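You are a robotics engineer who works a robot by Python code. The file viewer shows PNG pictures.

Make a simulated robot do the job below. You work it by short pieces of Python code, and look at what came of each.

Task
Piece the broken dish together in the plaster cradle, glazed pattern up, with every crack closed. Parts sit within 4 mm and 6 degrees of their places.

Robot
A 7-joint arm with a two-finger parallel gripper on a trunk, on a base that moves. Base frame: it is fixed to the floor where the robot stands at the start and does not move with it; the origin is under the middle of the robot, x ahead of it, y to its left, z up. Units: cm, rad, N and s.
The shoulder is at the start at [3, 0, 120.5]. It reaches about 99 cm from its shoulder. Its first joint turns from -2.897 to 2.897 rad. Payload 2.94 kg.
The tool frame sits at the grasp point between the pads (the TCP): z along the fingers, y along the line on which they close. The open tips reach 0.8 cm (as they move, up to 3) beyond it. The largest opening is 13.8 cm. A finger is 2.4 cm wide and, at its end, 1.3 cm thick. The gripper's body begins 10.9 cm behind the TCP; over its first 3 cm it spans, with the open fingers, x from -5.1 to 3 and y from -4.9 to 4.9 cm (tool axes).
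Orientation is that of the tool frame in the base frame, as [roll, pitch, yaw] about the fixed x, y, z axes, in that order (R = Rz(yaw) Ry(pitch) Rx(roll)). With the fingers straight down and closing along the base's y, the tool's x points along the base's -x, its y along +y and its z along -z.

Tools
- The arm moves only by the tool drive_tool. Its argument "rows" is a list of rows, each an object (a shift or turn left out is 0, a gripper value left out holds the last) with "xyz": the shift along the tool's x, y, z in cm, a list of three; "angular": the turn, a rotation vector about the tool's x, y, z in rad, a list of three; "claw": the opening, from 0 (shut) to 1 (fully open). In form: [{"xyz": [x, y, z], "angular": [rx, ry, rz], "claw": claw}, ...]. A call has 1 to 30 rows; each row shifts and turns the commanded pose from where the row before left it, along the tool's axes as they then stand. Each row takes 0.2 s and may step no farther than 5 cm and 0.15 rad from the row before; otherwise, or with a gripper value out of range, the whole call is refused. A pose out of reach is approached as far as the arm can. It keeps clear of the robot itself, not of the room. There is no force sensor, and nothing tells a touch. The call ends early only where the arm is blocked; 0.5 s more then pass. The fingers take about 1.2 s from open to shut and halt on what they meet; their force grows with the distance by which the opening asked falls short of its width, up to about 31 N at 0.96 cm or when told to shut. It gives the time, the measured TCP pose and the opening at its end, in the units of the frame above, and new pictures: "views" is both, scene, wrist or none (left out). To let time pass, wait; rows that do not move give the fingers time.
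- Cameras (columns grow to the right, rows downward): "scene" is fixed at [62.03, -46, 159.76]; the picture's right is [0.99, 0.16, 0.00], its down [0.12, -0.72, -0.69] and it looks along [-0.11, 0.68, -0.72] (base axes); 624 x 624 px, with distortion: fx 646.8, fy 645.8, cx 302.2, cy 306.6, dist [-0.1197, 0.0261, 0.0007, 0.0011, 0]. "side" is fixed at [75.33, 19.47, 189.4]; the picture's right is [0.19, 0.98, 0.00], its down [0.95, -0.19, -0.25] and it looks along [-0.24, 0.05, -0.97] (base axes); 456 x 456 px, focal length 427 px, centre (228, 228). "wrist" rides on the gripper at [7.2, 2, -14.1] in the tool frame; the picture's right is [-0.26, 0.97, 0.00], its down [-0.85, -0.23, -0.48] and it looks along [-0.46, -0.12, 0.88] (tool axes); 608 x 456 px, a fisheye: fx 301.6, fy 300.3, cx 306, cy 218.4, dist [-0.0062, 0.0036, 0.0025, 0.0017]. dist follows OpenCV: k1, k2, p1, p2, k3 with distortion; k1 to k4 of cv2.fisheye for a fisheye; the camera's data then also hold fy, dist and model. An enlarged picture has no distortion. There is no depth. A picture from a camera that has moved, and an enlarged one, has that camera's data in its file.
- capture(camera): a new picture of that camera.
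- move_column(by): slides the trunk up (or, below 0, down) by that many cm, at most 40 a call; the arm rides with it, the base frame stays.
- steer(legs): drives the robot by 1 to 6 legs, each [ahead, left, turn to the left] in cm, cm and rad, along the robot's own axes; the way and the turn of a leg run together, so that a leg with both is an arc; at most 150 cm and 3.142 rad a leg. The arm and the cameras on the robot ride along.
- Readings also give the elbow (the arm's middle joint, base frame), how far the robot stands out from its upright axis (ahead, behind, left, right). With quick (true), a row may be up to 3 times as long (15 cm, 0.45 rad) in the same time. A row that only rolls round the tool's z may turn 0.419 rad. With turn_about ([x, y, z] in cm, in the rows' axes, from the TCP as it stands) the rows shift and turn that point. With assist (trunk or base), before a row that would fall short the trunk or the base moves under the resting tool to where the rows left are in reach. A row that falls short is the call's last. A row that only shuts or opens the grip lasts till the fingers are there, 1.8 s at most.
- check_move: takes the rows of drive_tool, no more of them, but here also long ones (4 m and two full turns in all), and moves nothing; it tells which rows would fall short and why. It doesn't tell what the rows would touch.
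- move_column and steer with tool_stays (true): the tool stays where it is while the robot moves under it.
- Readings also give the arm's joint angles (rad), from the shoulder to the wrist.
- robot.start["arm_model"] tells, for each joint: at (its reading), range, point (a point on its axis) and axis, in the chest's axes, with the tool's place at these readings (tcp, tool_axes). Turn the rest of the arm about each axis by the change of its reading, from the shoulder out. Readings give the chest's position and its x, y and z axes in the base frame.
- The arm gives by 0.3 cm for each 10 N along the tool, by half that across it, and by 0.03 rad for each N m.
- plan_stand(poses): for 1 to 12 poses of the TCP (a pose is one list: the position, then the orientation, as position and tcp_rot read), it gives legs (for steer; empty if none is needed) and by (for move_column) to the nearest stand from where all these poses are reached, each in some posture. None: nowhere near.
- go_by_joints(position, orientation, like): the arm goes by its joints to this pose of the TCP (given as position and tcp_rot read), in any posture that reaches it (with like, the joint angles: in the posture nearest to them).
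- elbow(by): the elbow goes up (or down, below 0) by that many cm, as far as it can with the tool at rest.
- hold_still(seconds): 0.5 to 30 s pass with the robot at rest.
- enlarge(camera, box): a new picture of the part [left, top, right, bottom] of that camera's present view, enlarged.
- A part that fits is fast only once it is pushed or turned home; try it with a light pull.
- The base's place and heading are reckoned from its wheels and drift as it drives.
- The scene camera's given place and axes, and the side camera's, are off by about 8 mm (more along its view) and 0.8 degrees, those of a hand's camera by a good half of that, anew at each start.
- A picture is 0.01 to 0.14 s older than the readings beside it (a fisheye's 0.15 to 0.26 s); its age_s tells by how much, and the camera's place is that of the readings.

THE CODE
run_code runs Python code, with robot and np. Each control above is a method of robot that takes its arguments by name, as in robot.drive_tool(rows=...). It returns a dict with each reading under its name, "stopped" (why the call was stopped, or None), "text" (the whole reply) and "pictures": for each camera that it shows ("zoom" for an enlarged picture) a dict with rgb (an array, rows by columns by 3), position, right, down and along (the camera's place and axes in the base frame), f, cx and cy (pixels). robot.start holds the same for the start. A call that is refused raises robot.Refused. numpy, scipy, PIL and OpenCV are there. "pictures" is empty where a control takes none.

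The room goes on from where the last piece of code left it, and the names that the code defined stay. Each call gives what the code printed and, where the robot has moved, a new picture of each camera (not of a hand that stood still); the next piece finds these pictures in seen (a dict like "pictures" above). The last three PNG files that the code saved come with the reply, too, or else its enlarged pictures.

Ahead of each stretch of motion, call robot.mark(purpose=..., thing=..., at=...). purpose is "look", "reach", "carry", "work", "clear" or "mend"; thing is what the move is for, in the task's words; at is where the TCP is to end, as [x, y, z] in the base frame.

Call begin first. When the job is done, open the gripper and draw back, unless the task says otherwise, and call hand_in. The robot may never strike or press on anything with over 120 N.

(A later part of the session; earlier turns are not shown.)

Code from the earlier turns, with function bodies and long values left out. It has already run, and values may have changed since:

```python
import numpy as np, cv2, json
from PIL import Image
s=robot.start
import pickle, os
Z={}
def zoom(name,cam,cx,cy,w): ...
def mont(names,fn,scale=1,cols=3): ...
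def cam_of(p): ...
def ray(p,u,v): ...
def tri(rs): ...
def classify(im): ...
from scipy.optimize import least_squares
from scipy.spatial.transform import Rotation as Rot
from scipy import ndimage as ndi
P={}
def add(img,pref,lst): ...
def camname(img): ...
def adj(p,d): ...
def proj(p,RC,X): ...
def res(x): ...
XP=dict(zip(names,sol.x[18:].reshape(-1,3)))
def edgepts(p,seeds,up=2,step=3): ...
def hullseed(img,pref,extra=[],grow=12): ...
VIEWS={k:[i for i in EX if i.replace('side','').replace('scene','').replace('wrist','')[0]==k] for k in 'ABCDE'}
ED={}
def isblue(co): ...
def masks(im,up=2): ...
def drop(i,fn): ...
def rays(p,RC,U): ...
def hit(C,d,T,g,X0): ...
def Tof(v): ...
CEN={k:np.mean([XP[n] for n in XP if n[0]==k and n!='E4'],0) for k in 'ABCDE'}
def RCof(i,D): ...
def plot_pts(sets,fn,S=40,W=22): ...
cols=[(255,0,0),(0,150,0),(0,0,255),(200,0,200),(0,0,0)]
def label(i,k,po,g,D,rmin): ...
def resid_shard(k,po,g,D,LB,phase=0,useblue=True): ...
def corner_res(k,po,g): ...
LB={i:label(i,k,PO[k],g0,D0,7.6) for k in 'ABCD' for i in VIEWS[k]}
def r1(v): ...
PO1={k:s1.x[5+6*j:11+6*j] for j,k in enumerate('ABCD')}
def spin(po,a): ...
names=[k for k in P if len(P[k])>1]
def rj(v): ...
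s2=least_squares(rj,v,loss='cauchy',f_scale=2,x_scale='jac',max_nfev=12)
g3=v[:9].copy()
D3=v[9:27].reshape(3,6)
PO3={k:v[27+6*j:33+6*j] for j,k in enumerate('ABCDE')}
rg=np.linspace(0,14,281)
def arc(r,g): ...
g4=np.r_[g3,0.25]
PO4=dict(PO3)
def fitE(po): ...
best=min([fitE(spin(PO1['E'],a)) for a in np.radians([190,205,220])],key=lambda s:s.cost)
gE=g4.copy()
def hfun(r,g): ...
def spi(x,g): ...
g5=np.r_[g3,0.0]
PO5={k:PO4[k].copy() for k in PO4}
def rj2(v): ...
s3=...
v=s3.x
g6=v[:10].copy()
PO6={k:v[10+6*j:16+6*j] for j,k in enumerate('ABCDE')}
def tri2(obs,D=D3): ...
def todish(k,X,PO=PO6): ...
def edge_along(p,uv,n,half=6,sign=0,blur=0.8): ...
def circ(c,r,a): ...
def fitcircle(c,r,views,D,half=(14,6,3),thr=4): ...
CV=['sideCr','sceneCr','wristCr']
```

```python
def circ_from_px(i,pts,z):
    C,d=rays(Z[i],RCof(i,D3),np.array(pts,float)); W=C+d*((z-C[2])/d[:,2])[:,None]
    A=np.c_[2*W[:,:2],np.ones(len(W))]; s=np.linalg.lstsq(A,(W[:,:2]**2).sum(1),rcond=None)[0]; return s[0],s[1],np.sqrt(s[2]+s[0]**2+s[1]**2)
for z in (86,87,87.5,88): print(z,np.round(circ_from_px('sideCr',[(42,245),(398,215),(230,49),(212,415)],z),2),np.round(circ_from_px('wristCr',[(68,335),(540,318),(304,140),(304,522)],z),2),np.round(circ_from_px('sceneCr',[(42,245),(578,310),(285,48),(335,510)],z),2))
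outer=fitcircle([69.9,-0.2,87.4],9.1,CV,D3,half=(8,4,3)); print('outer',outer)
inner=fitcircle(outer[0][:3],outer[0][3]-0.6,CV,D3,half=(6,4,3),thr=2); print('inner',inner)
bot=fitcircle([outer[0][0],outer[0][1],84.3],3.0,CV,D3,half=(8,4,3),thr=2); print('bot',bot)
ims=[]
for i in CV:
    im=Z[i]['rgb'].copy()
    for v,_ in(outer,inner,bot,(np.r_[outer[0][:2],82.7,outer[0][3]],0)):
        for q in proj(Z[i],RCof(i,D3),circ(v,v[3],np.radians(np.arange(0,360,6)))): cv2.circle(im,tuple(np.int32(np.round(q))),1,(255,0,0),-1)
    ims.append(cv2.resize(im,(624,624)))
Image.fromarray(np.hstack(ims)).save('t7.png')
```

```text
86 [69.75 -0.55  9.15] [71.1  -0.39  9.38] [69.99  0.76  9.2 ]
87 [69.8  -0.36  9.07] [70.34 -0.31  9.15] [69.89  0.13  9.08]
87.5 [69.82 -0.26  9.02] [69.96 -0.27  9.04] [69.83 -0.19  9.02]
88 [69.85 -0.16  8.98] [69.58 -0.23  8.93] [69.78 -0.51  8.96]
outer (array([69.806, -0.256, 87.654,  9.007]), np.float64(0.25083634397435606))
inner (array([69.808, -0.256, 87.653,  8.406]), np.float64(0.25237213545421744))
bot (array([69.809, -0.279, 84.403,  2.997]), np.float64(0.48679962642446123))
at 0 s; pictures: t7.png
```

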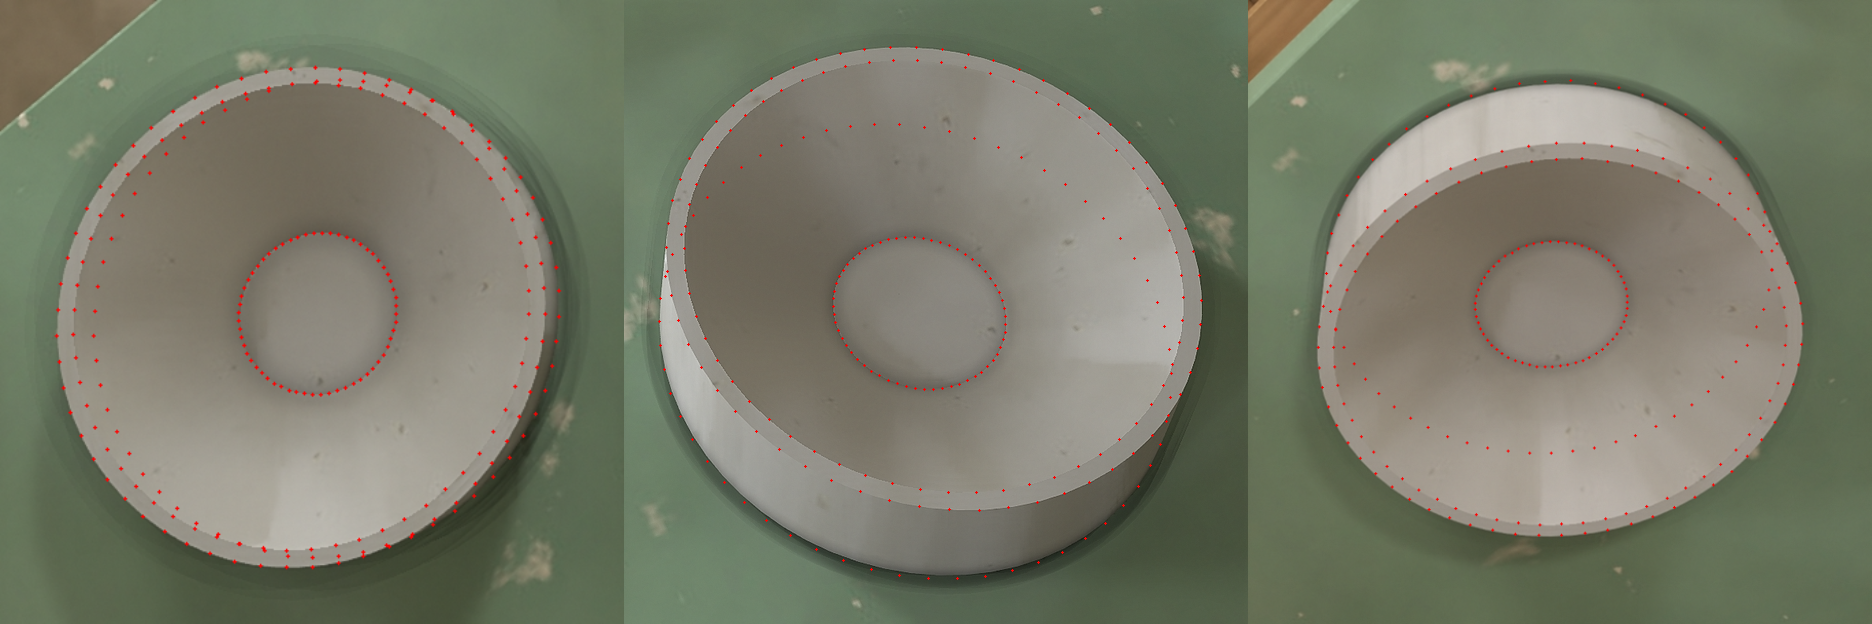

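```python
zoom('sceneG','scene',215,250,180)
zoom('sideG','side',85,175,130)
zoom('wristGL','wrist',150,295,170)
zoom('wristGR','wrist',480,235,180)
mont(['sceneG','sideG','wristGL','wristGR'],'g1.png',cols=2)
pickle.dump(dict(Z=Z,P=P,XP=XP,D3=D3,PO6=PO6,g6=g6,ED=ED),open('S1.pkl','wb'))
```

```text
at 0 s; pictures: g1.png
```

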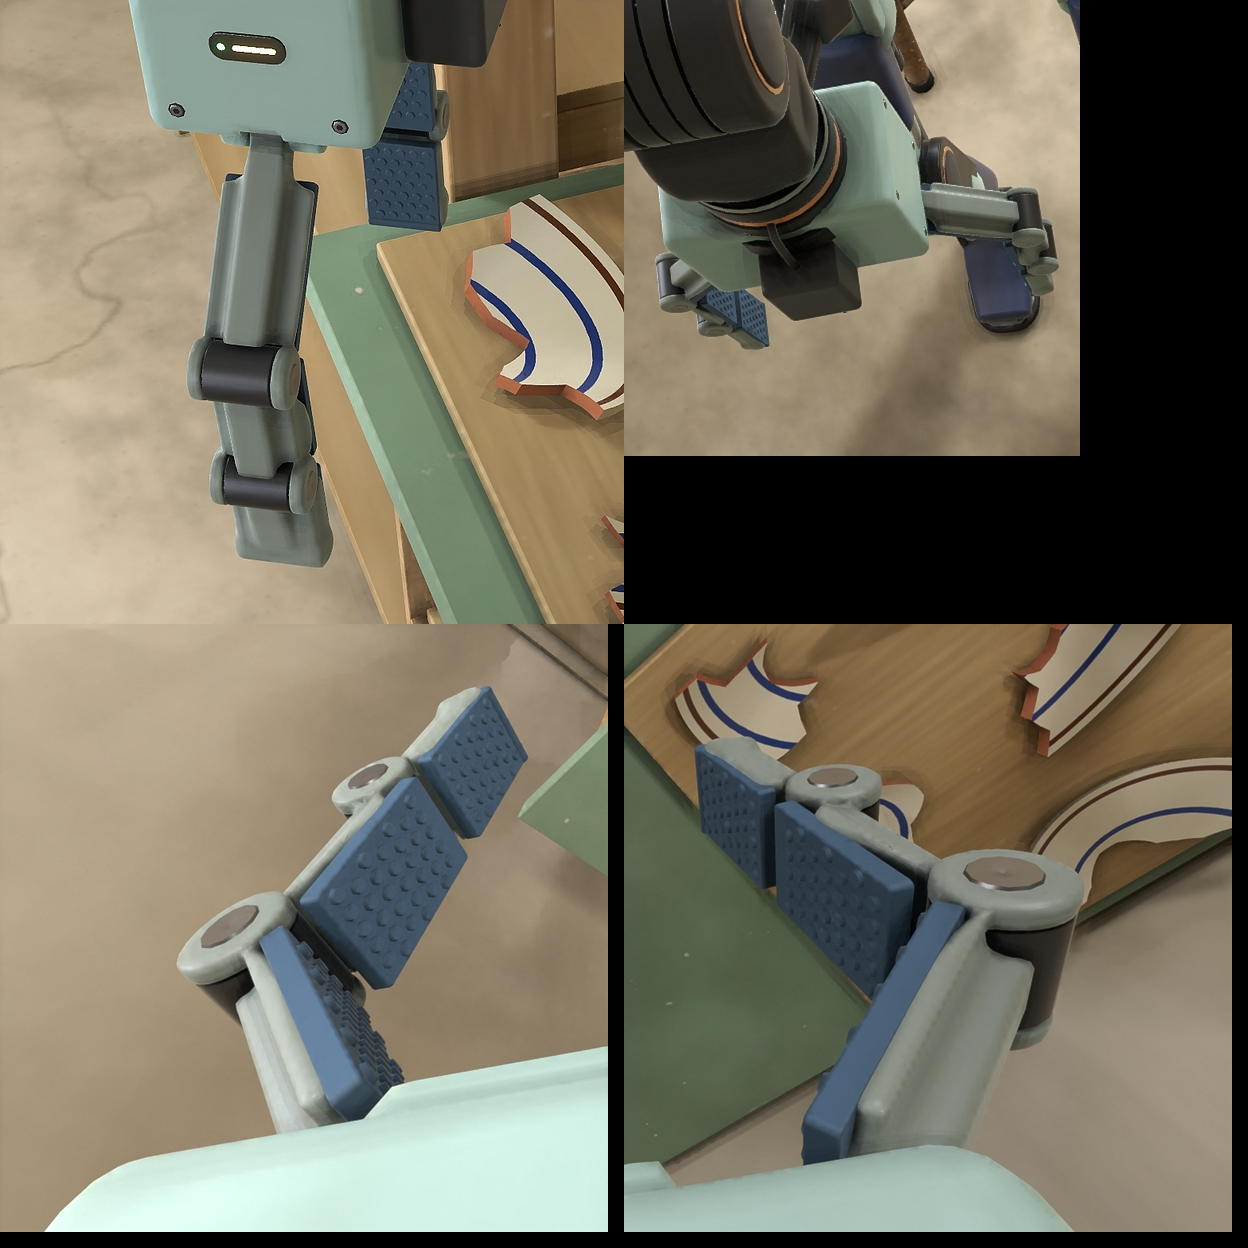

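```python
zoom('wristPL','wrist',178,252,80)
zoom('wristPR','wrist',445,195,90)
zoom('scenePR','scene',240,205,70)
zoom('scenePL','scene',203,300,70)
zoom('sidePL','side',50,192,50)
zoom('sidePR','side',130,180,50)
def Rrpy(r): return Rot.from_euler('xyz',r).as_matrix()
Tt=(Rrpy(s['tcp_rot']),np.array(s['position']))
ims=[]
for i in ['wristPL','wristPR','scenePR','scenePL','sidePL','sidePR']:
    im=cv2.resize(Z[i]['rgb'],(624,624),interpolation=cv2.INTER_CUBIC); sc=624/Z[i]['rgb'].shape[0]
    for sy in(-1,1):
        for sx in(-1,1):
            for y,col in((6.9,(255,0,0)),(8.2,(255,255,0))):
                q=(proj(Z[i],RCof(i,D3),Tt[0]@np.array([sx*1.2,sy*y,0.8])+Tt[1])+.5)*sc-.5
                if np.abs(q).max()<2000: cv2.drawMarker(im,tuple(np.int32(np.round(q))),col,cv2.MARKER_CROSS,10,1)
    ims.append(im)
Image.fromarray(np.vstack([np.hstack(ims[:3]),np.hstack(ims[3:])])).save('g2.png')
```

```text
at 0 s; pictures: g2.png
```

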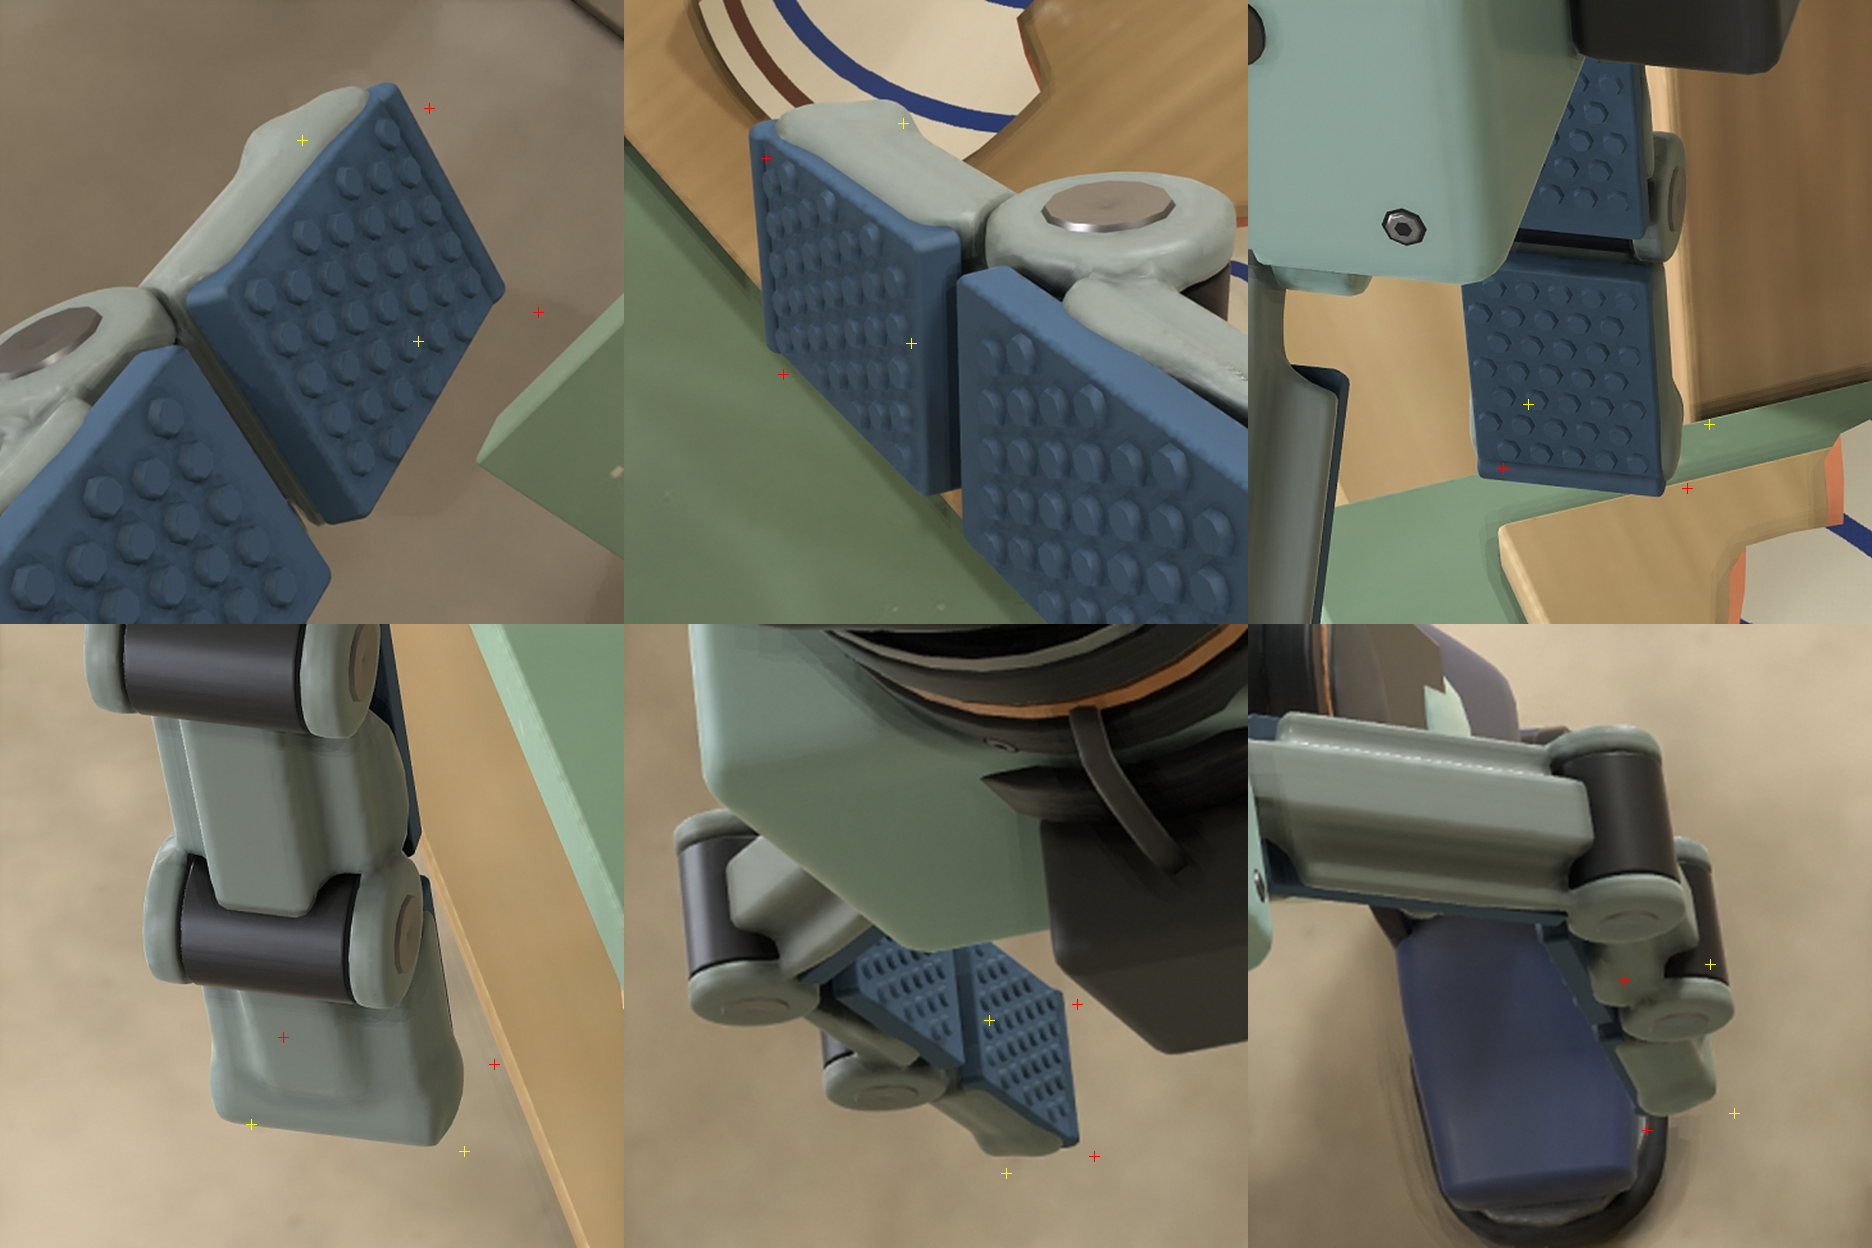

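```python
def sc(i,uv): k=Z[i]['rgb'].shape[0]/624; return (i,((uv[0]+.5)*k-.5,(uv[1]+.5)*k-.5))
pc={'L+':[sc('wristPL',(394,84)),sc('sidePL',(438,367))],'L-':[sc('wristPL',(505,290)),sc('sidePL',(455,517))],
    'R+':[sc('wristPR',(126,125)),sc('scenePR',(232,476))],'R-':[sc('wristPR',(145,345)),sc('scenePR',(414,494))]}
W={}
for k,o in pc.items():
    X,e=tri2(o); W[k]=X; print(k,X,np.round(e,3),'tool',(X-Tt[1])@Tt[0])
print(np.mean(list(W.values()),0)-Tt[1])
# outlines of the shards in dish coordinates
def outline(k):
    # mask in dish xy from the side view: glazed face incl. pattern
    S=40; n=22*S; xs=(np.arange(n)+.5)/S-11; X,Y=np.meshgrid(xs,xs); r=np.hypot(X,Y)
    T=Tof(PO6[k]); Pw=np.stack([X,Y,hfun(r,g6)[0]],-1)@T[0].T+T[1]
    i='side'+k; uv=proj(Z[i],RCof(i,D3),Pw).astype(np.float32)
    im=cv2.remap(Z[i]['rgb'],uv[...,0],uv[...,1],cv2.INTER_CUBIC)
    f,cream,blue=masks(im,1)
    m=(cream|blue)&(r<g6[3])
    if k=='E': m|=r<4.0
    m=cv2.morphologyEx(m.astype(np.uint8),cv2.MORPH_CLOSE,np.ones((5,5),np.uint8))
    # fill the brown ring radially
    th=np.arctan2(Y,X)
    def at(rr): return m[np.clip(((rr*np.sin(th)+11)*S).astype(int),0,n-1),np.clip(((rr*np.cos(th)+11)*S).astype(int),0,n-1)]
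    a,b=at(9.55),at(10.08)
    m2=m.copy(); band=(r>=9.55)&(r<=10.08); m2[band&(a>0)&(b>0)]=1
    nl,lab=cv2.connectedComponents(m2); c=todish(k,CEN[k]); 
    seed={'A':(7.5,0),'B':(1,6.5),'C':(-6,0),'D':(0,-8),'E':(0,1)}[k]
    m2=(lab==lab[int((seed[1]+11)*S),int((seed[0]+11)*S)]).astype(np.uint8); m2=ndi.binary_fill_holes(m2).astype(np.uint8)
    cs,_=cv2.findContours(m2,cv2.RETR_EXTERNAL,cv2.CHAIN_APPROX_NONE); c=max(cs,key=len)
    c=cv2.approxPolyDP(c,1.5,True)[:,0].astype(float)
    return (c+.5)/S-11,m2,im
OUT={};MK={}
for k in 'ABCDE':
    OUT[k],MK[k],im=outline(k); yy,xx=np.nonzero(MK[k]); x=(xx+.5)/40-11;y=(yy+.5)/40-11
    print(k,'area',len(x)/1600,'com',x.mean(),y.mean(),np.hypot(x.mean(),y.mean()),np.degrees(np.arctan2(y.mean(),x.mean())),'z',hfun(np.hypot(x,y),g6)[0].mean()-.35)
    T=Tof(PO6[k]); up=T[0][2]; print('  rests on generator',np.degrees(np.arctan2(-up[1],-up[0])))
def drawdish(polys,S=50,W=26):
    im=np.full((S*W,S*W,3),255,np.uint8); px=lambda q:np.int32(np.round(np.c_[S*W/2+q[:,0]*S,S*W/2-q[:,1]*S]))
    for a in range(-12,13):
        cv2.line(im,tuple(px(np.array([[a,-13]]))[0]),tuple(px(np.array([[a,13]]))[0]),(235,235,235)); cv2.line(im,tuple(px(np.array([[-13,a]]))[0]),tuple(px(np.array([[13,a]]))[0]),(235,235,235))
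        cv2.putText(im,str(a),(int(S*W/2+a*S)-8,15),0,.45,(0,0,0)); cv2.putText(im,str(a),(2,int(S*W/2-a*S)+4),0,.45,(0,0,0))
    for r in(3,8.4,9): cv2.circle(im,(S*W//2,S*W//2),int(r*S),(200,200,200),1)
    for q,col in polys: cv2.polylines(im,[px(q)],True,col,1,cv2.LINE_AA)
    return im
Image.fromarray(drawdish([(OUT[k],cols[j]) for j,k in enumerate('ABCDE')])).save('o1.png')
```

```text
L+ [ 44.743  -6.114 113.401] [0.014 0.014] tool [ 1.481 -7.133  0.884]
L- [ 47.124  -6.103 113.426] [0.014 0.014] tool [-0.9   -7.123  0.858]
R+ [ 44.706   7.848 113.347] [0.011 0.011] tool [1.51  6.829 0.929]
R- [ 47.099   7.837 113.39 ] [0.007 0.007] tool [-0.883  6.817  0.886]
[-0.302 -0.153 -0.889]
A area 40.98125 com 7.804055589446392 0.34759264907732185 7.811792642720496 2.5502685894810124 z 2.758712943326315
  rests on generator 5.040583495075159
B area 83.186875 com 0.561223882223007 6.813258270159805 6.836333849504312 85.29104498098445 z 2.634230363139265
  rests on generator 85.89048783703198
C area 52.948125 com -7.565241185358312 0.6896804950600233 7.596613283424916 174.79106453631945 z 2.726312257316242
  rests on generator 173.47079253826527
D area 94.2675 com 0.2206473599066487 -6.468463912536134 6.472226096577285 -88.04632711909687 z 2.6328897931022515
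  rests on generator -87.66334127337485
E area 71.21875 com 0.1679896884598509 -0.13968670469504182 0.2184786280106079 -39.744184164454076 z 0.003068974740546626
  rests on generator 100.57906936280526
at 0 s; pictures: o1.png
```

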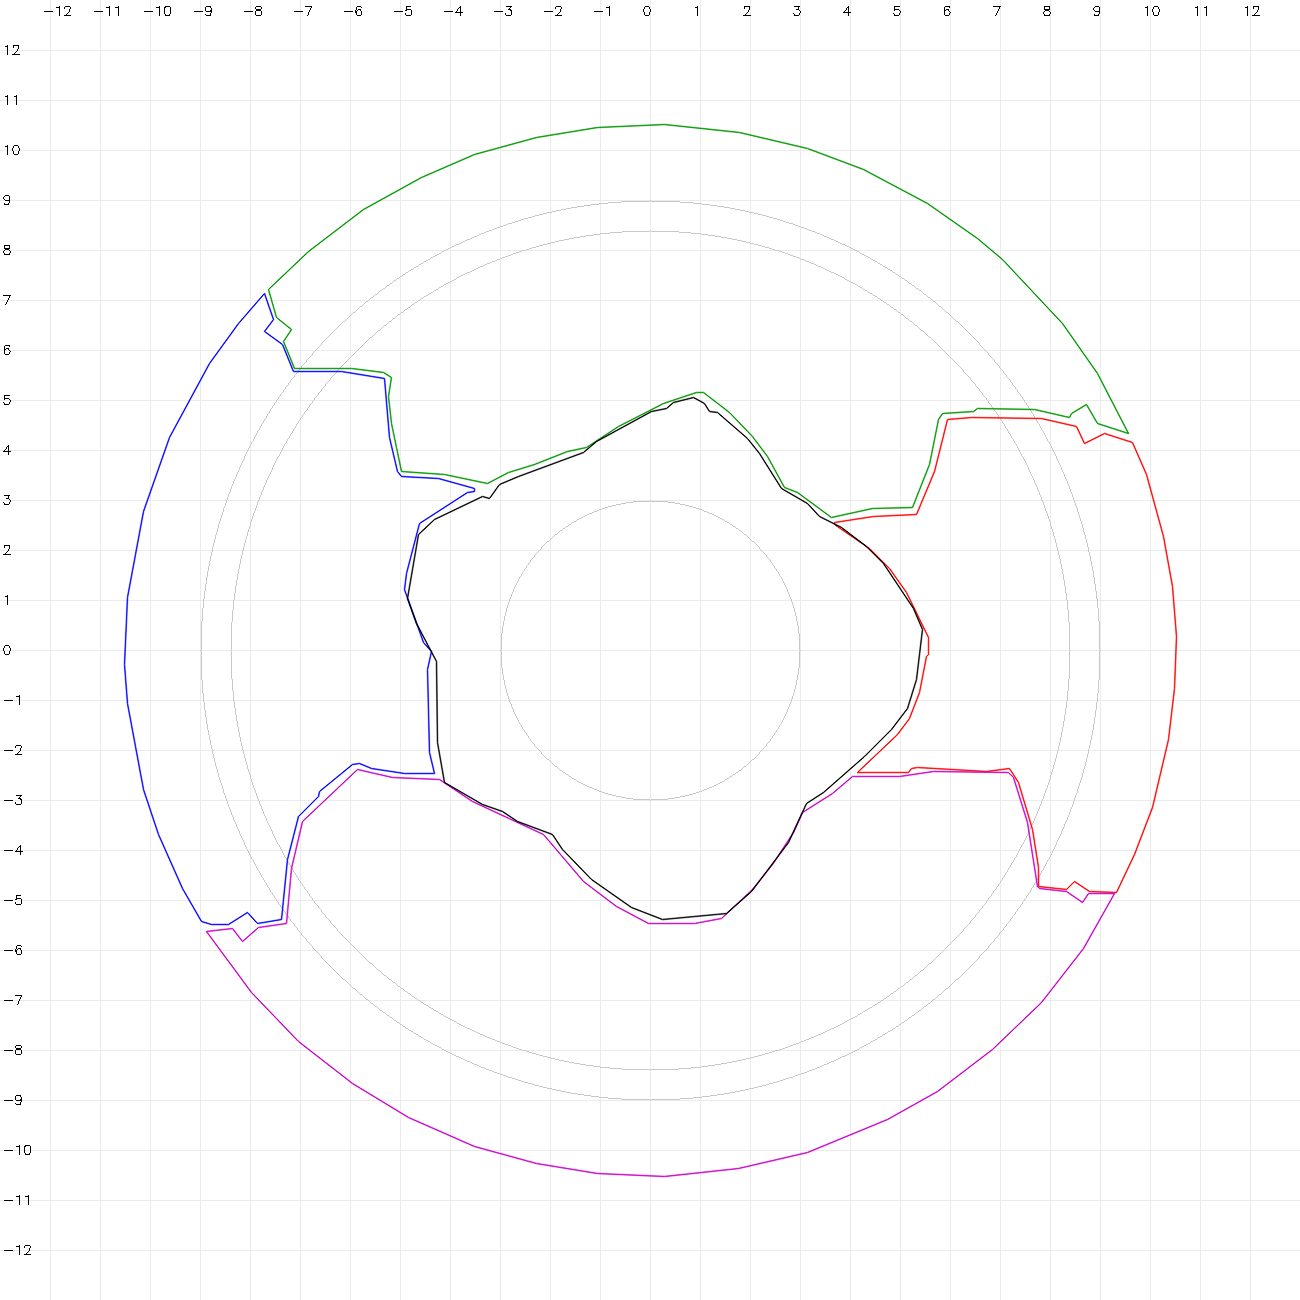

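```python
for k in OUT:
    r=np.hypot(*OUT[k].T); OUT[k]=OUT[k][~((r>9.45)&(r<10.25))]
Z['side0']=s['pictures']['side']
def onplane(i,uv,z,D=D3):
    C,d=rays(Z[i],RCof(i,D),np.array(uv,float).reshape(-1,2)); return C+d*((z-C[2])/d[:,2])[:,None]
print('table corners',onplane('side0',[(28,352),(275,147),(413,281),(235,456)],82.85))
print('board corners',onplane('side0',[(178,244),(277,161),(395,283),(296,379)],83.9))
zoom('sideRack','side',350,170,210); zoom('sceneRack','scene',350,130,260)
zoom('wristRack','wrist',550,110,116)
mont(['sideRack','sceneRack','wristRack'],'r1.png')
```

```text
table corners [[ 69.855 -28.014  82.85 ]
 [ 29.921  41.575  82.85 ]
 [ 71.754  67.133  82.85 ]
 [101.736  15.838  82.85 ]]
board corners [[51.23  11.605 83.9  ]
 [34.363 40.981 83.9  ]
 [71.385 62.178 83.9  ]
 [88.3   33.09  83.9  ]]
at 0 s; pictures: r1.png
```

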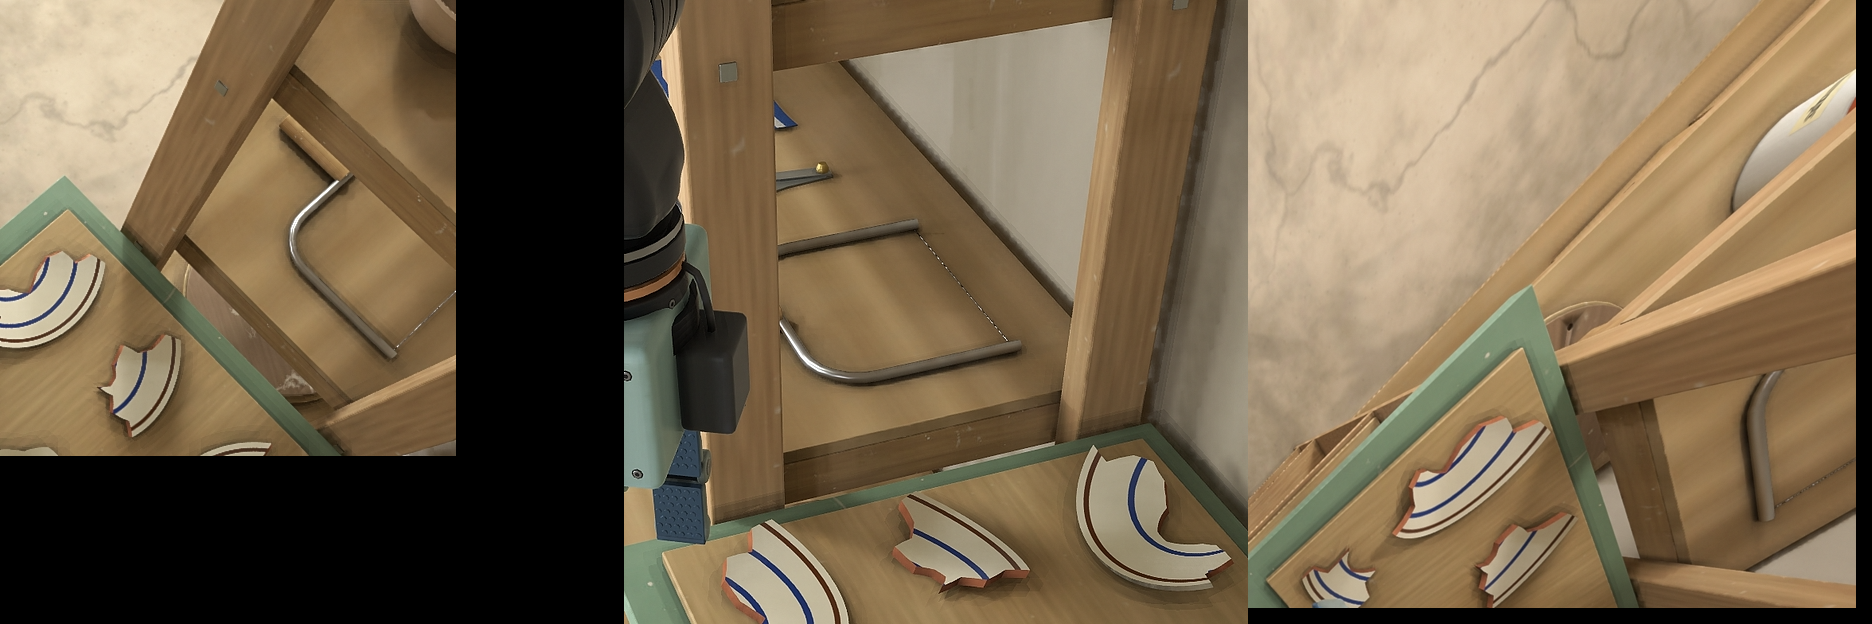

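```python
gX=g6.copy(); gX[0]=3.0; gX[1]=0.6; gX[2]=0; gX[3]=10.51
def dens(q,step=0.04):
    out=[]
    for a,b in zip(q,np.roll(q,-1,0)):
        n=max(1,int(np.linalg.norm(b-a)/step)); t=np.arange(n)[:,None]/n; p=a+t*(b-a)
        if np.hypot(*a)>10.35 and np.hypot(*b)>10.35: p=p/np.hypot(*p.T)[:,None]*10.5
        out.append(p)
    return np.vstack(out)
OD={k:dens(OUT[k]) for k in OUT}
def top3(q): return np.c_[q,0.6*np.maximum(np.hypot(q[:,0],q[:,1])-3,0)]
def faces(k):
    t=top3(OD[k]); return np.vstack([t-[0,0,z] for z in np.linspace(0,0.7,15)])
FA={k:faces(k) for k in OD}
# E: planar search
res_=[]
q=OD['E']
for th in np.arange(0,180,1.):
    y=np.array([np.cos(np.radians(th)),np.sin(np.radians(th))]); x=np.array([y[1],-y[0]])
    a=q@x; w=q@y
    for off in np.arange(-2,2.01,0.1):
        m=np.abs(a-off)<1.2; hi=w[m].max(); lo=w[m].min()
        ah=a[m&(w>hi-0.05)]; al=a[m&(w<lo+0.05)]
        ov=min(ah.max()-al.min(),al.max()-ah.min()); c=np.array([0.17,-0.14])@x
        rh=np.hypot(*q[m&(w>hi-0.05)].T).mean(); rl=np.hypot(*q[m&(w<lo+0.05)].T).mean()
        res_.append((ov,th,off,hi,lo,ah.min(),ah.max(),al.min(),al.max(),c,rh,rl))
res_.sort(reverse=True); seen_=[]
for r in res_:
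    if all(abs(r[1]-t)>4 for t in seen_): seen_.append(r[1]); print(np.round(r,2))
    if len(seen_)>7: break
for k in 'ABCD':
    T=Tof(PO6[k]); o=-T[0][:,2].copy()*-1; print(k,'outward world',np.degrees(np.arctan2(o[1],o[0])))
```

```text
[ 2.36 52.    0.8   4.33 -4.37 -0.39  1.99 -0.4   1.97  0.22  4.56  4.49]
[  1.31 142.    -0.9    5.08  -4.55  -1.1   -0.76  -2.06   0.3   -0.01   5.14   4.75]
[ 1.31 47.    2.    4.47 -4.16  1.27  2.34  0.81  2.58  0.22  4.81  4.59]
[ 1.28  8.    0.3   5.44 -4.48  0.19  0.5  -0.88  1.47  0.16  5.43  4.6 ]
[  1.2  170.     1.3    4.97  -5.33   0.11   1.54   0.11   1.31  -0.11   5.05   5.37]
[ 1.14 65.   -1.4   4.95 -4.22 -1.39 -1.06 -2.2  -0.22  0.21  5.09  4.4 ]
[ 1.13 42.   -0.9   4.32 -4.82 -1.89  0.27 -0.86 -0.63  0.22  4.43  4.85]
[  1.09 112.    -0.8    4.22  -5.45  -1.59   0.36  -0.72  -0.45   0.11   4.28   5.45]
A outward world -47.155073644207896
B outward world 25.80264854683635
C outward world 49.63864368377183
D outward world -149.16197269593036
at 0 s; pictures: none, as the robot has not moved
```

```python
def H(R,t): M=np.eye(4); M[:3,:3]=R; M[:3,3]=t; return M
def inv(M): return H(M[:3,:3].T,-M[:3,:3].T@M[:3,3])
def ap(M,X): return np.asarray(X)@M[:3,:3].T+M[:3,3]
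def Rz(d): return Rot.from_euler('z',d,degrees=True).as_matrix()
TB={k:H(*Tof(PO6[k])) for k in PO6}   # dish->V on the board
ZB=83.92
def cradle_z(X):  # dish frame (origin at glazed centre)
    r=np.hypot(X[...,0],X[...,1]); return np.where(r>9.0,-10,0.6*(np.clip(r,3,8.4)-3)-0.7)
def tipface(y0,y1):
    xs,ys=np.meshgrid(np.linspace(-1.2,1.2,13),np.linspace(y0,y1,10)); return np.c_[xs.ravel(),ys.ravel(),0*xs.ravel()]
def evalgrasp(k,G,tol=0.06):
    x=ap(inv(G),FA[k]); m=(np.abs(x[:,0])<1.2)&(x[:,2]<0)&(x[:,2]>-3)
    if m.sum()<5: return None
    hi=x[m,1].max(); lo=x[m,1].min(); ch=x[m&(x[:,1]>hi-tol)]; cl=x[m&(x[:,1]<lo+tol)]
    F=np.vstack([tipface(hi,hi+1.3),tipface(lo-1.3,lo)]); Fd=ap(G,F)
    F2=np.vstack([tipface(hi,hi+1.6),tipface(lo-1.6,lo)]); Fd2=ap(G,F2)
    return dict(w=hi-lo,mid=(hi+lo)/2,board=(ap(TB[k],Fd)[:,2]-ZB).min(),crad=(Fd2[:,2]-cradle_z(Fd2)).min(),hx=(ch[:,0].min(),ch[:,0].max()),lx=(cl[:,0].min(),cl[:,0].max()),hz=(ch[:,2].min(),ch[:,2].max()),lz=(cl[:,2].min(),cl[:,2].max()),com=ap(inv(G),COM[k]))
COM={'A':[7.80,0.35,2.76],'B':[0.56,6.81,2.63],'C':[-7.57,0.69,2.73],'D':[0.22,-6.47,2.63],'E':[0.17,-0.14,0.0]}
def Gtan(th,tau,a,z,outsign):
    # y along th (deg), tool z down, leaning so that it points outward by tau
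    y=np.array([np.cos(np.radians(th)),np.sin(np.radians(th)),0]); o=np.array([y[1],-y[0],0])*outsign
    zt=-np.cos(np.radians(tau))*np.array([0,0,1.])+np.sin(np.radians(tau))*o
    return H(np.c_[np.cross(y,zt),y,zt],o*a+[0,0,z])
def show(e): return {k:np.round(v,2).tolist() for k,v in e.items()}
for tau in(31,20,10):
  for th,a,z in [(90,8.2,3.3),(89,8.2,3.2),(88,8.0,3.1),(88,8.2,3.0)]:
    print('A',tau,th,a,z,show(evalgrasp('A',Gtan(th,tau,a,z,1))))
for tau in(20,10,0):
  for th,a,z in [(82.5,6.45,2.9),(84,6.5,2.9),(82,6.4,2.8),(85,6.5,2.8)]:
    print('C',tau,th,a,z,show(evalgrasp('C',Gtan(th,tau,a,z,-1))))
```

```text
A 31 90 8.2 3.3 {'w': 9.48, 'mid': -0.09, 'board': 0.47, 'crad': 0.14, 'hx': [-0.02, 1.2], 'lx': [-1.2, -0.31], 'hz': [-0.58, -0.0], 'lz': [-0.49, -0.0], 'com': [0.62, 0.35, 0.26]}
A 31 89 8.2 3.2 {'w': 9.43, 'mid': 0.06, 'board': 0.33, 'crad': 0.04, 'hx': [-0.08, 1.2], 'lx': [-1.2, -0.08], 'hz': [-0.71, -0.0], 'lz': [-0.55, -0.0], 'com': [0.58, 0.49, 0.17]}
A 31 88 8.0 3.1 {'w': 9.39, 'mid': 0.21, 'board': 0.29, 'crad': -0.06, 'hx': [-0.23, 1.2], 'lx': [-1.2, 0.07], 'hz': [-0.74, -0.02], 'lz': [-0.51, -0.0], 'com': [0.36, 0.62, 0.18]}
A 31 88 8.2 3.0 {'w': 9.4, 'mid': 0.21, 'board': 0.11, 'crad': -0.16, 'hx': [-0.11, 1.2], 'lx': [-1.2, 0.26], 'hz': [-0.92, -0.21], 'lz': [-0.7, -0.04], 'com': [0.48, 0.62, -0.01]}
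A 20 90 8.2 3.3 {'w': 9.49, 'mid': -0.09, 'board': 0.24, 'crad': 0.35, 'hx': [0.07, 1.19], 'lx': [-1.2, -0.38], 'hz': [-0.47, -0.0], 'lz': [-0.7, -0.0], 'com': [0.56, 0.35, 0.37]}
A 20 89 8.2 3.2 {'w': 9.44, 'mid': 0.05, 'board': 0.1, 'crad': 0.25, 'hx': [0.03, 1.2], 'lx': [-1.2, -0.15], 'hz': [-0.6, -0.0], 'lz': [-0.75, -0.0], 'com': [0.53, 0.49, 0.27]}
A 20 88 8.0 3.1 {'w': 9.4, 'mid': 0.21, 'board': 0.07, 'crad': 0.15, 'hx': [-0.11, 1.2], 'lx': [-1.2, 0.07], 'hz': [-0.66, -0.0], 'lz': [-0.7, -0.0], 'com': [0.32, 0.62, 0.25]}
A 20 88 8.2 3.0 {'w': 9.41, 'mid': 0.2, 'board': -0.12, 'crad': 0.05, 'hx': [0.04, 1.2], 'lx': [-1.2, 0.28], 'hz': [-0.82, -0.07], 'lz': [-0.88, -0.05], 'com': [0.47, 0.62, 0.08]}
A 10 90 8.2 3.3 {'w': 9.49, 'mid': -0.09, 'board': 0.04, 'crad': 0.55, 'hx': [0.16, 1.2], 'lx': [-1.2, -0.39], 'hz': [-0.45, -0.0], 'lz': [-0.94, -0.02], 'com': [0.49, 0.35, 0.46]}
A 10 89 8.2 3.2 {'w': 9.44, 'mid': 0.05, 'board': -0.1, 'crad': 0.45, 'hx': [0.14, 1.2], 'lx': [-1.2, -0.18], 'hz': [-0.59, -0.0], 'lz': [-0.99, -0.0], 'com': [0.48, 0.49, 0.36]}
A 10 88 8.0 3.1 {'w': 9.4, 'mid': 0.21, 'board': -0.13, 'crad': 0.35, 'hx': [0.0, 1.2], 'lx': [-1.19, 0.08], 'hz': [-0.66, -0.0], 'lz': [-0.94, -0.0], 'com': [0.27, 0.62, 0.3]}
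A 10 88 8.2 3.0 {'w': 9.41, 'mid': 0.2, 'board': -0.32, 'crad': 0.25, 'hx': [0.18, 1.2], 'lx': [-1.2, 0.24], 'hz': [-0.8, -0.0], 'lz': [-1.13, -0.01], 'com': [0.45, 0.62, 0.16]}
C 20 82.5 6.45 2.9 {'w': 11.21, 'mid': -0.88, 'board': 0.93, 'crad': -0.05, 'hx': [-0.49, 0.99], 'lx': [0.85, 1.2], 'hz': [-0.18, -0.0], 'lz': [-0.78, -0.11], 'com': [1.02, -0.3, 0.55]}
C 20 84 6.5 2.9 {'w': 11.18, 'mid': -0.68, 'board': 0.94, 'crad': -0.05, 'hx': [-0.67, 0.91], 'lx': [0.83, 1.2], 'hz': [-0.25, -0.0], 'lz': [-0.73, -0.05], 'com': [0.98, -0.11, 0.54]}
C 20 82 6.4 2.8 {'w': 11.22, 'mid': -0.94, 'board': 0.83, 'crad': -0.15, 'hx': [-0.41, 1.06], 'lx': [0.88, 1.2], 'hz': [-0.24, -0.0], 'lz': [-0.87, -0.21], 'com': [1.1, -0.37, 0.47]}
C 20 85 6.5 2.8 {'w': 11.15, 'mid': -0.55, 'board': 0.8, 'crad': -0.15, 'hx': [-0.59, 1.19], 'lx': [0.78, 1.2], 'hz': [-0.38, -0.0], 'lz': [-0.76, -0.09], 'com': [1.01, 0.03, 0.44]}
C 10 82.5 6.45 2.9 {'w': 11.23, 'mid': -0.88, 'board': 0.73, 'crad': 0.15, 'hx': [-0.27, 0.94], 'lx': [0.9, 1.2], 'hz': [-0.35, -0.0], 'lz': [-1.03, -0.28], 'com': [1.1, -0.3, 0.37]}
C 10 84 6.5 2.9 {'w': 11.19, 'mid': -0.68, 'board': 0.74, 'crad': 0.15, 'hx': [-0.58, 0.85], 'lx': [0.85, 1.2], 'hz': [-0.4, -0.0], 'lz': [-0.97, -0.21], 'com': [1.05, -0.11, 0.36]}
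C 10 82 6.4 2.8 {'w': 11.23, 'mid': -0.94, 'board': 0.63, 'crad': 0.05, 'hx': [-0.38, 1.0], 'lx': [0.87, 1.19], 'hz': [-0.42, -0.0], 'lz': [-1.11, -0.37], 'com': [1.16, -0.37, 0.28]}
C 10 85 6.5 2.8 {'w': 11.21, 'mid': -0.52, 'board': 0.6, 'crad': 0.05, 'hx': [1.18, 1.2], 'lx': [0.8, 1.19], 'hz': [-0.15, -0.02], 'lz': [-1.01, -0.24], 'com': [1.07, 0.03, 0.26]}
C 0 82.5 6.45 2.9 {'w': 11.25, 'mid': -0.89, 'board': 0.54, 'crad': 0.36, 'hx': [-0.15, 0.86], 'lx': [0.92, 1.19], 'hz': [-0.51, -0.0], 'lz': [-1.33, -0.48], 'com': [1.15, -0.3, 0.17]}
C 0 84 6.5 2.9 {'w': 11.2, 'mid': -0.69, 'board': 0.55, 'crad': 0.36, 'hx': [-0.33, 0.77], 'lx': [0.88, 1.19], 'hz': [-0.55, -0.0], 'lz': [-1.26, -0.4], 'com': [1.1, -0.11, 0.17]}
C 0 82 6.4 2.8 {'w': 11.25, 'mid': -0.95, 'board': 0.44, 'crad': 0.26, 'hx': [-0.3, 0.91], 'lx': [0.91, 1.19], 'hz': [-0.59, -0.0], 'lz': [-1.43, -0.58], 'com': [1.19, -0.37, 0.07]}
C 0 85 6.5 2.8 {'w': 11.26, 'mid': -0.51, 'board': 0.41, 'crad': 0.26, 'hx': [1.17, 1.18], 'lx': [0.83, 1.18], 'hz': [-0.94, -0.22], 'lz': [-1.3, -0.41], 'com': [1.1, 0.03, 0.07]}
at 0 s; pictures: none, as the robot has not moved
```

```python
for tau,th,a,z in [(22,88.5,8.3,3.35),(24,88.5,8.3,3.3),(24,88,8.2,3.25)]:
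    print('A',tau,th,a,z,show(evalgrasp('A',Gtan(th,tau,a,z,1))))
for tau,th,a,z in [(20,90,8.0,3.3),(20,89,8.0,3.3),(20,91,8.0,3.3),(15,90,8.0,3.2),(15,92,8.0,3.2)]:
    print('C',tau,th,a,z,show(evalgrasp('C',Gtan(th,tau,a,z,-1))))
def Grad(k,phi,off,ntip,dth=0):
    # tool vertical on the board; y outward along generator phi (+dth about the vertical); tip ntip above the board
    o=TB[k][:3,:3]@np.array([np.cos(np.radians(phi)),np.sin(np.radians(phi)),0.6]); o[2]=0; o/=np.linalg.norm(o); o=Rz(dth)@o
    z=np.array([0,0,-1.]); x=np.cross(o,z)
    p=ap(TB[k],top3(8*np.array([[np.cos(np.radians(phi)),np.sin(np.radians(phi))]]))[0])+x*off; p[2]=ZB+ntip
    return inv(TB[k])@H(np.c_[x,o,z],p)
for k,ph in(('B',range(78,90,2)),('D',range(-90,-78,2))):
    for phi in ph:
        best=None
        for off in np.arange(-1,1.01,0.05):
            G=Grad(k,phi,off,0.1); x=ap(inv(G),FA[k]); m=(np.abs(x[:,0])<1.2)&(x[:,2]<0)
            l=x[m&(x[:,0]<0),1].min(); r=x[m&(x[:,0]>0),1].min()
            if best is None or abs(l-r)<best[0]: best=(abs(l-r),off)
        print(k,phi,round(best[1],2),show(evalgrasp(k,Grad(k,phi,best[1],0.1))))
for k in 'ABCD': print(k,'lowest',(ap(TB[k],FA[k])[:,2]).min())
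```

```text
A 22 88.5 8.3 3.35 {'w': 9.43, 'mid': 0.13, 'board': 0.19, 'crad': 0.36, 'hx': [0.2, 1.2], 'lx': [-1.19, 0.0], 'hz': [-0.52, -0.0], 'lz': [-0.6, -0.0], 'com': [0.7, 0.55, 0.36]}
A 24 88.5 8.3 3.3 {'w': 9.43, 'mid': 0.13, 'board': 0.19, 'crad': 0.27, 'hx': [0.16, 1.2], 'lx': [-1.2, 0.05], 'hz': [-0.57, -0.0], 'lz': [-0.6, -0.0], 'com': [0.69, 0.55, 0.29]}
A 24 88 8.2 3.25 {'w': 9.41, 'mid': 0.2, 'board': 0.18, 'crad': 0.22, 'hx': [0.09, 1.2], 'lx': [-1.2, 0.25], 'hz': [-0.59, -0.02], 'lz': [-0.58, -0.0], 'com': [0.58, 0.62, 0.28]}
C 20 90 8.0 3.3 {'w': 12.7, 'mid': 0.79, 'board': 0.08, 'crad': 0.35, 'hx': [-0.12, 0.16], 'lx': [1.02, 1.19], 'hz': [-1.23, -0.56], 'lz': [-0.63, -0.15], 'com': [-0.6, 0.69, 0.39]}
C 20 89 8.0 3.3 {'w': 12.72, 'mid': 0.64, 'board': 0.15, 'crad': 0.35, 'hx': [-0.0, 0.28], 'lx': [0.93, 1.19], 'hz': [-1.19, -0.52], 'lz': [-0.85, -0.18], 'com': [-0.59, 0.56, 0.39]}
C 20 91 8.0 3.3 {'w': 12.68, 'mid': 0.93, 'board': 0.01, 'crad': 0.35, 'hx': [-0.24, 0.04], 'lx': [1.11, 1.2], 'hz': [-1.27, -0.6], 'lz': [-0.36, -0.12], 'com': [-0.61, 0.82, 0.38]}
C 15 90 8.0 3.2 {'w': 12.7, 'mid': 0.79, 'board': -0.11, 'crad': 0.35, 'hx': [-0.14, 0.08], 'lx': [1.03, 1.2], 'hz': [-1.33, -0.64], 'lz': [-0.97, -0.34], 'com': [-0.54, 0.69, 0.34]}
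C 15 92 8.0 3.2 {'w': 12.58, 'mid': 1.11, 'board': -0.25, 'crad': 0.35, 'hx': [-0.38, -0.16], 'lx': [-0.44, 1.2], 'hz': [-1.4, -0.71], 'lz': [-0.9, -0.0], 'com': [-0.56, 0.95, 0.34]}
B 78 0.0 {'w': 7.21, 'mid': -0.69, 'board': 0.1, 'crad': -0.02, 'hx': [-1.17, 1.18], 'lx': [-1.2, 1.18], 'hz': [-0.59, -0.36], 'lz': [-0.12, -0.0], 'com': [0.89, -1.24, -0.7]}
B 80 -0.1 {'w': 7.19, 'mid': -0.68, 'board': 0.1, 'crad': -0.02, 'hx': [-1.08, 1.2], 'lx': [-1.19, 1.2], 'hz': [-0.55, -0.35], 'lz': [-0.11, -0.0], 'com': [0.75, -1.22, -0.7]}
B 82 -0.2 {'w': 7.18, 'mid': -0.67, 'board': 0.1, 'crad': -0.01, 'hx': [-0.98, 1.17], 'lx': [-1.2, 1.18], 'hz': [-0.51, -0.34], 'lz': [-0.15, -0.0], 'com': [0.6, -1.2, -0.7]}
B 84 -0.3 {'w': 7.2, 'mid': -0.68, 'board': 0.1, 'crad': -0.01, 'hx': [-0.88, 1.19], 'lx': [-1.19, 1.19], 'hz': [-0.48, -0.34], 'lz': [-0.1, -0.0], 'com': [0.46, -1.19, -0.7]}
B 86 -0.4 {'w': 7.19, 'mid': -0.68, 'board': 0.1, 'crad': -0.01, 'hx': [-0.78, 1.17], 'lx': [-1.18, 1.18], 'hz': [-0.46, -0.34], 'lz': [-0.11, -0.01], 'com': [0.32, -1.19, -0.7]}
B 88 -0.55 {'w': 7.21, 'mid': -0.69, 'board': 0.1, 'crad': -0.02, 'hx': [-0.63, 1.16], 'lx': [-1.19, 1.17], 'hz': [-0.45, -0.34], 'lz': [-0.12, -0.02], 'com': [0.22, -1.2, -0.7]}
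D -90 0.5 {'w': 6.53, 'mid': -0.35, 'board': 0.1, 'crad': 0.03, 'hx': [-1.19, 0.71], 'lx': [-1.2, 1.17], 'hz': [-0.46, -0.34], 'lz': [-0.12, -0.0], 'com': [-0.27, -1.5, -0.89]}
D -88 0.4 {'w': 6.54, 'mid': -0.35, 'board': 0.1, 'crad': 0.02, 'hx': [-1.17, 0.8], 'lx': [-1.2, 1.19], 'hz': [-0.46, -0.34], 'lz': [-0.11, -0.01], 'com': [-0.4, -1.5, -0.89]}
D -86 0.25 {'w': 6.51, 'mid': -0.34, 'board': 0.1, 'crad': 0.03, 'hx': [-1.19, 0.94], 'lx': [-1.18, 1.17], 'hz': [-0.49, -0.34], 'lz': [-0.11, -0.01], 'com': [-0.49, -1.5, -0.89]}
D -84 0.1 {'w': 6.51, 'mid': -0.34, 'board': 0.1, 'crad': 0.03, 'hx': [-1.2, 1.09], 'lx': [-1.17, 1.18], 'hz': [-0.51, -0.35], 'lz': [-0.1, -0.01], 'com': [-0.57, -1.51, -0.89]}
D -82 0.0 {'w': 6.5, 'mid': -0.33, 'board': 0.1, 'crad': 0.03, 'hx': [-1.18, 1.19], 'lx': [-1.18, 1.2], 'hz': [-0.55, -0.35], 'lz': [-0.17, -0.01], 'com': [-0.71, -1.53, -0.89]}
D -80 -0.15 {'w': 6.53, 'mid': -0.35, 'board': 0.1, 'crad': 0.03, 'hx': [-1.03, 1.17], 'lx': [-1.2, 1.19], 'hz': [-0.57, -0.37], 'lz': [-0.06, -0.0], 'com': [-0.79, -1.56, -0.89]}
A lowest 83.88277097621067
B lowest 83.83464025809404
C lowest 83.8282476183734
D lowest 83.83835652266819
at 0 s; pictures: none, as the robot has not moved
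```

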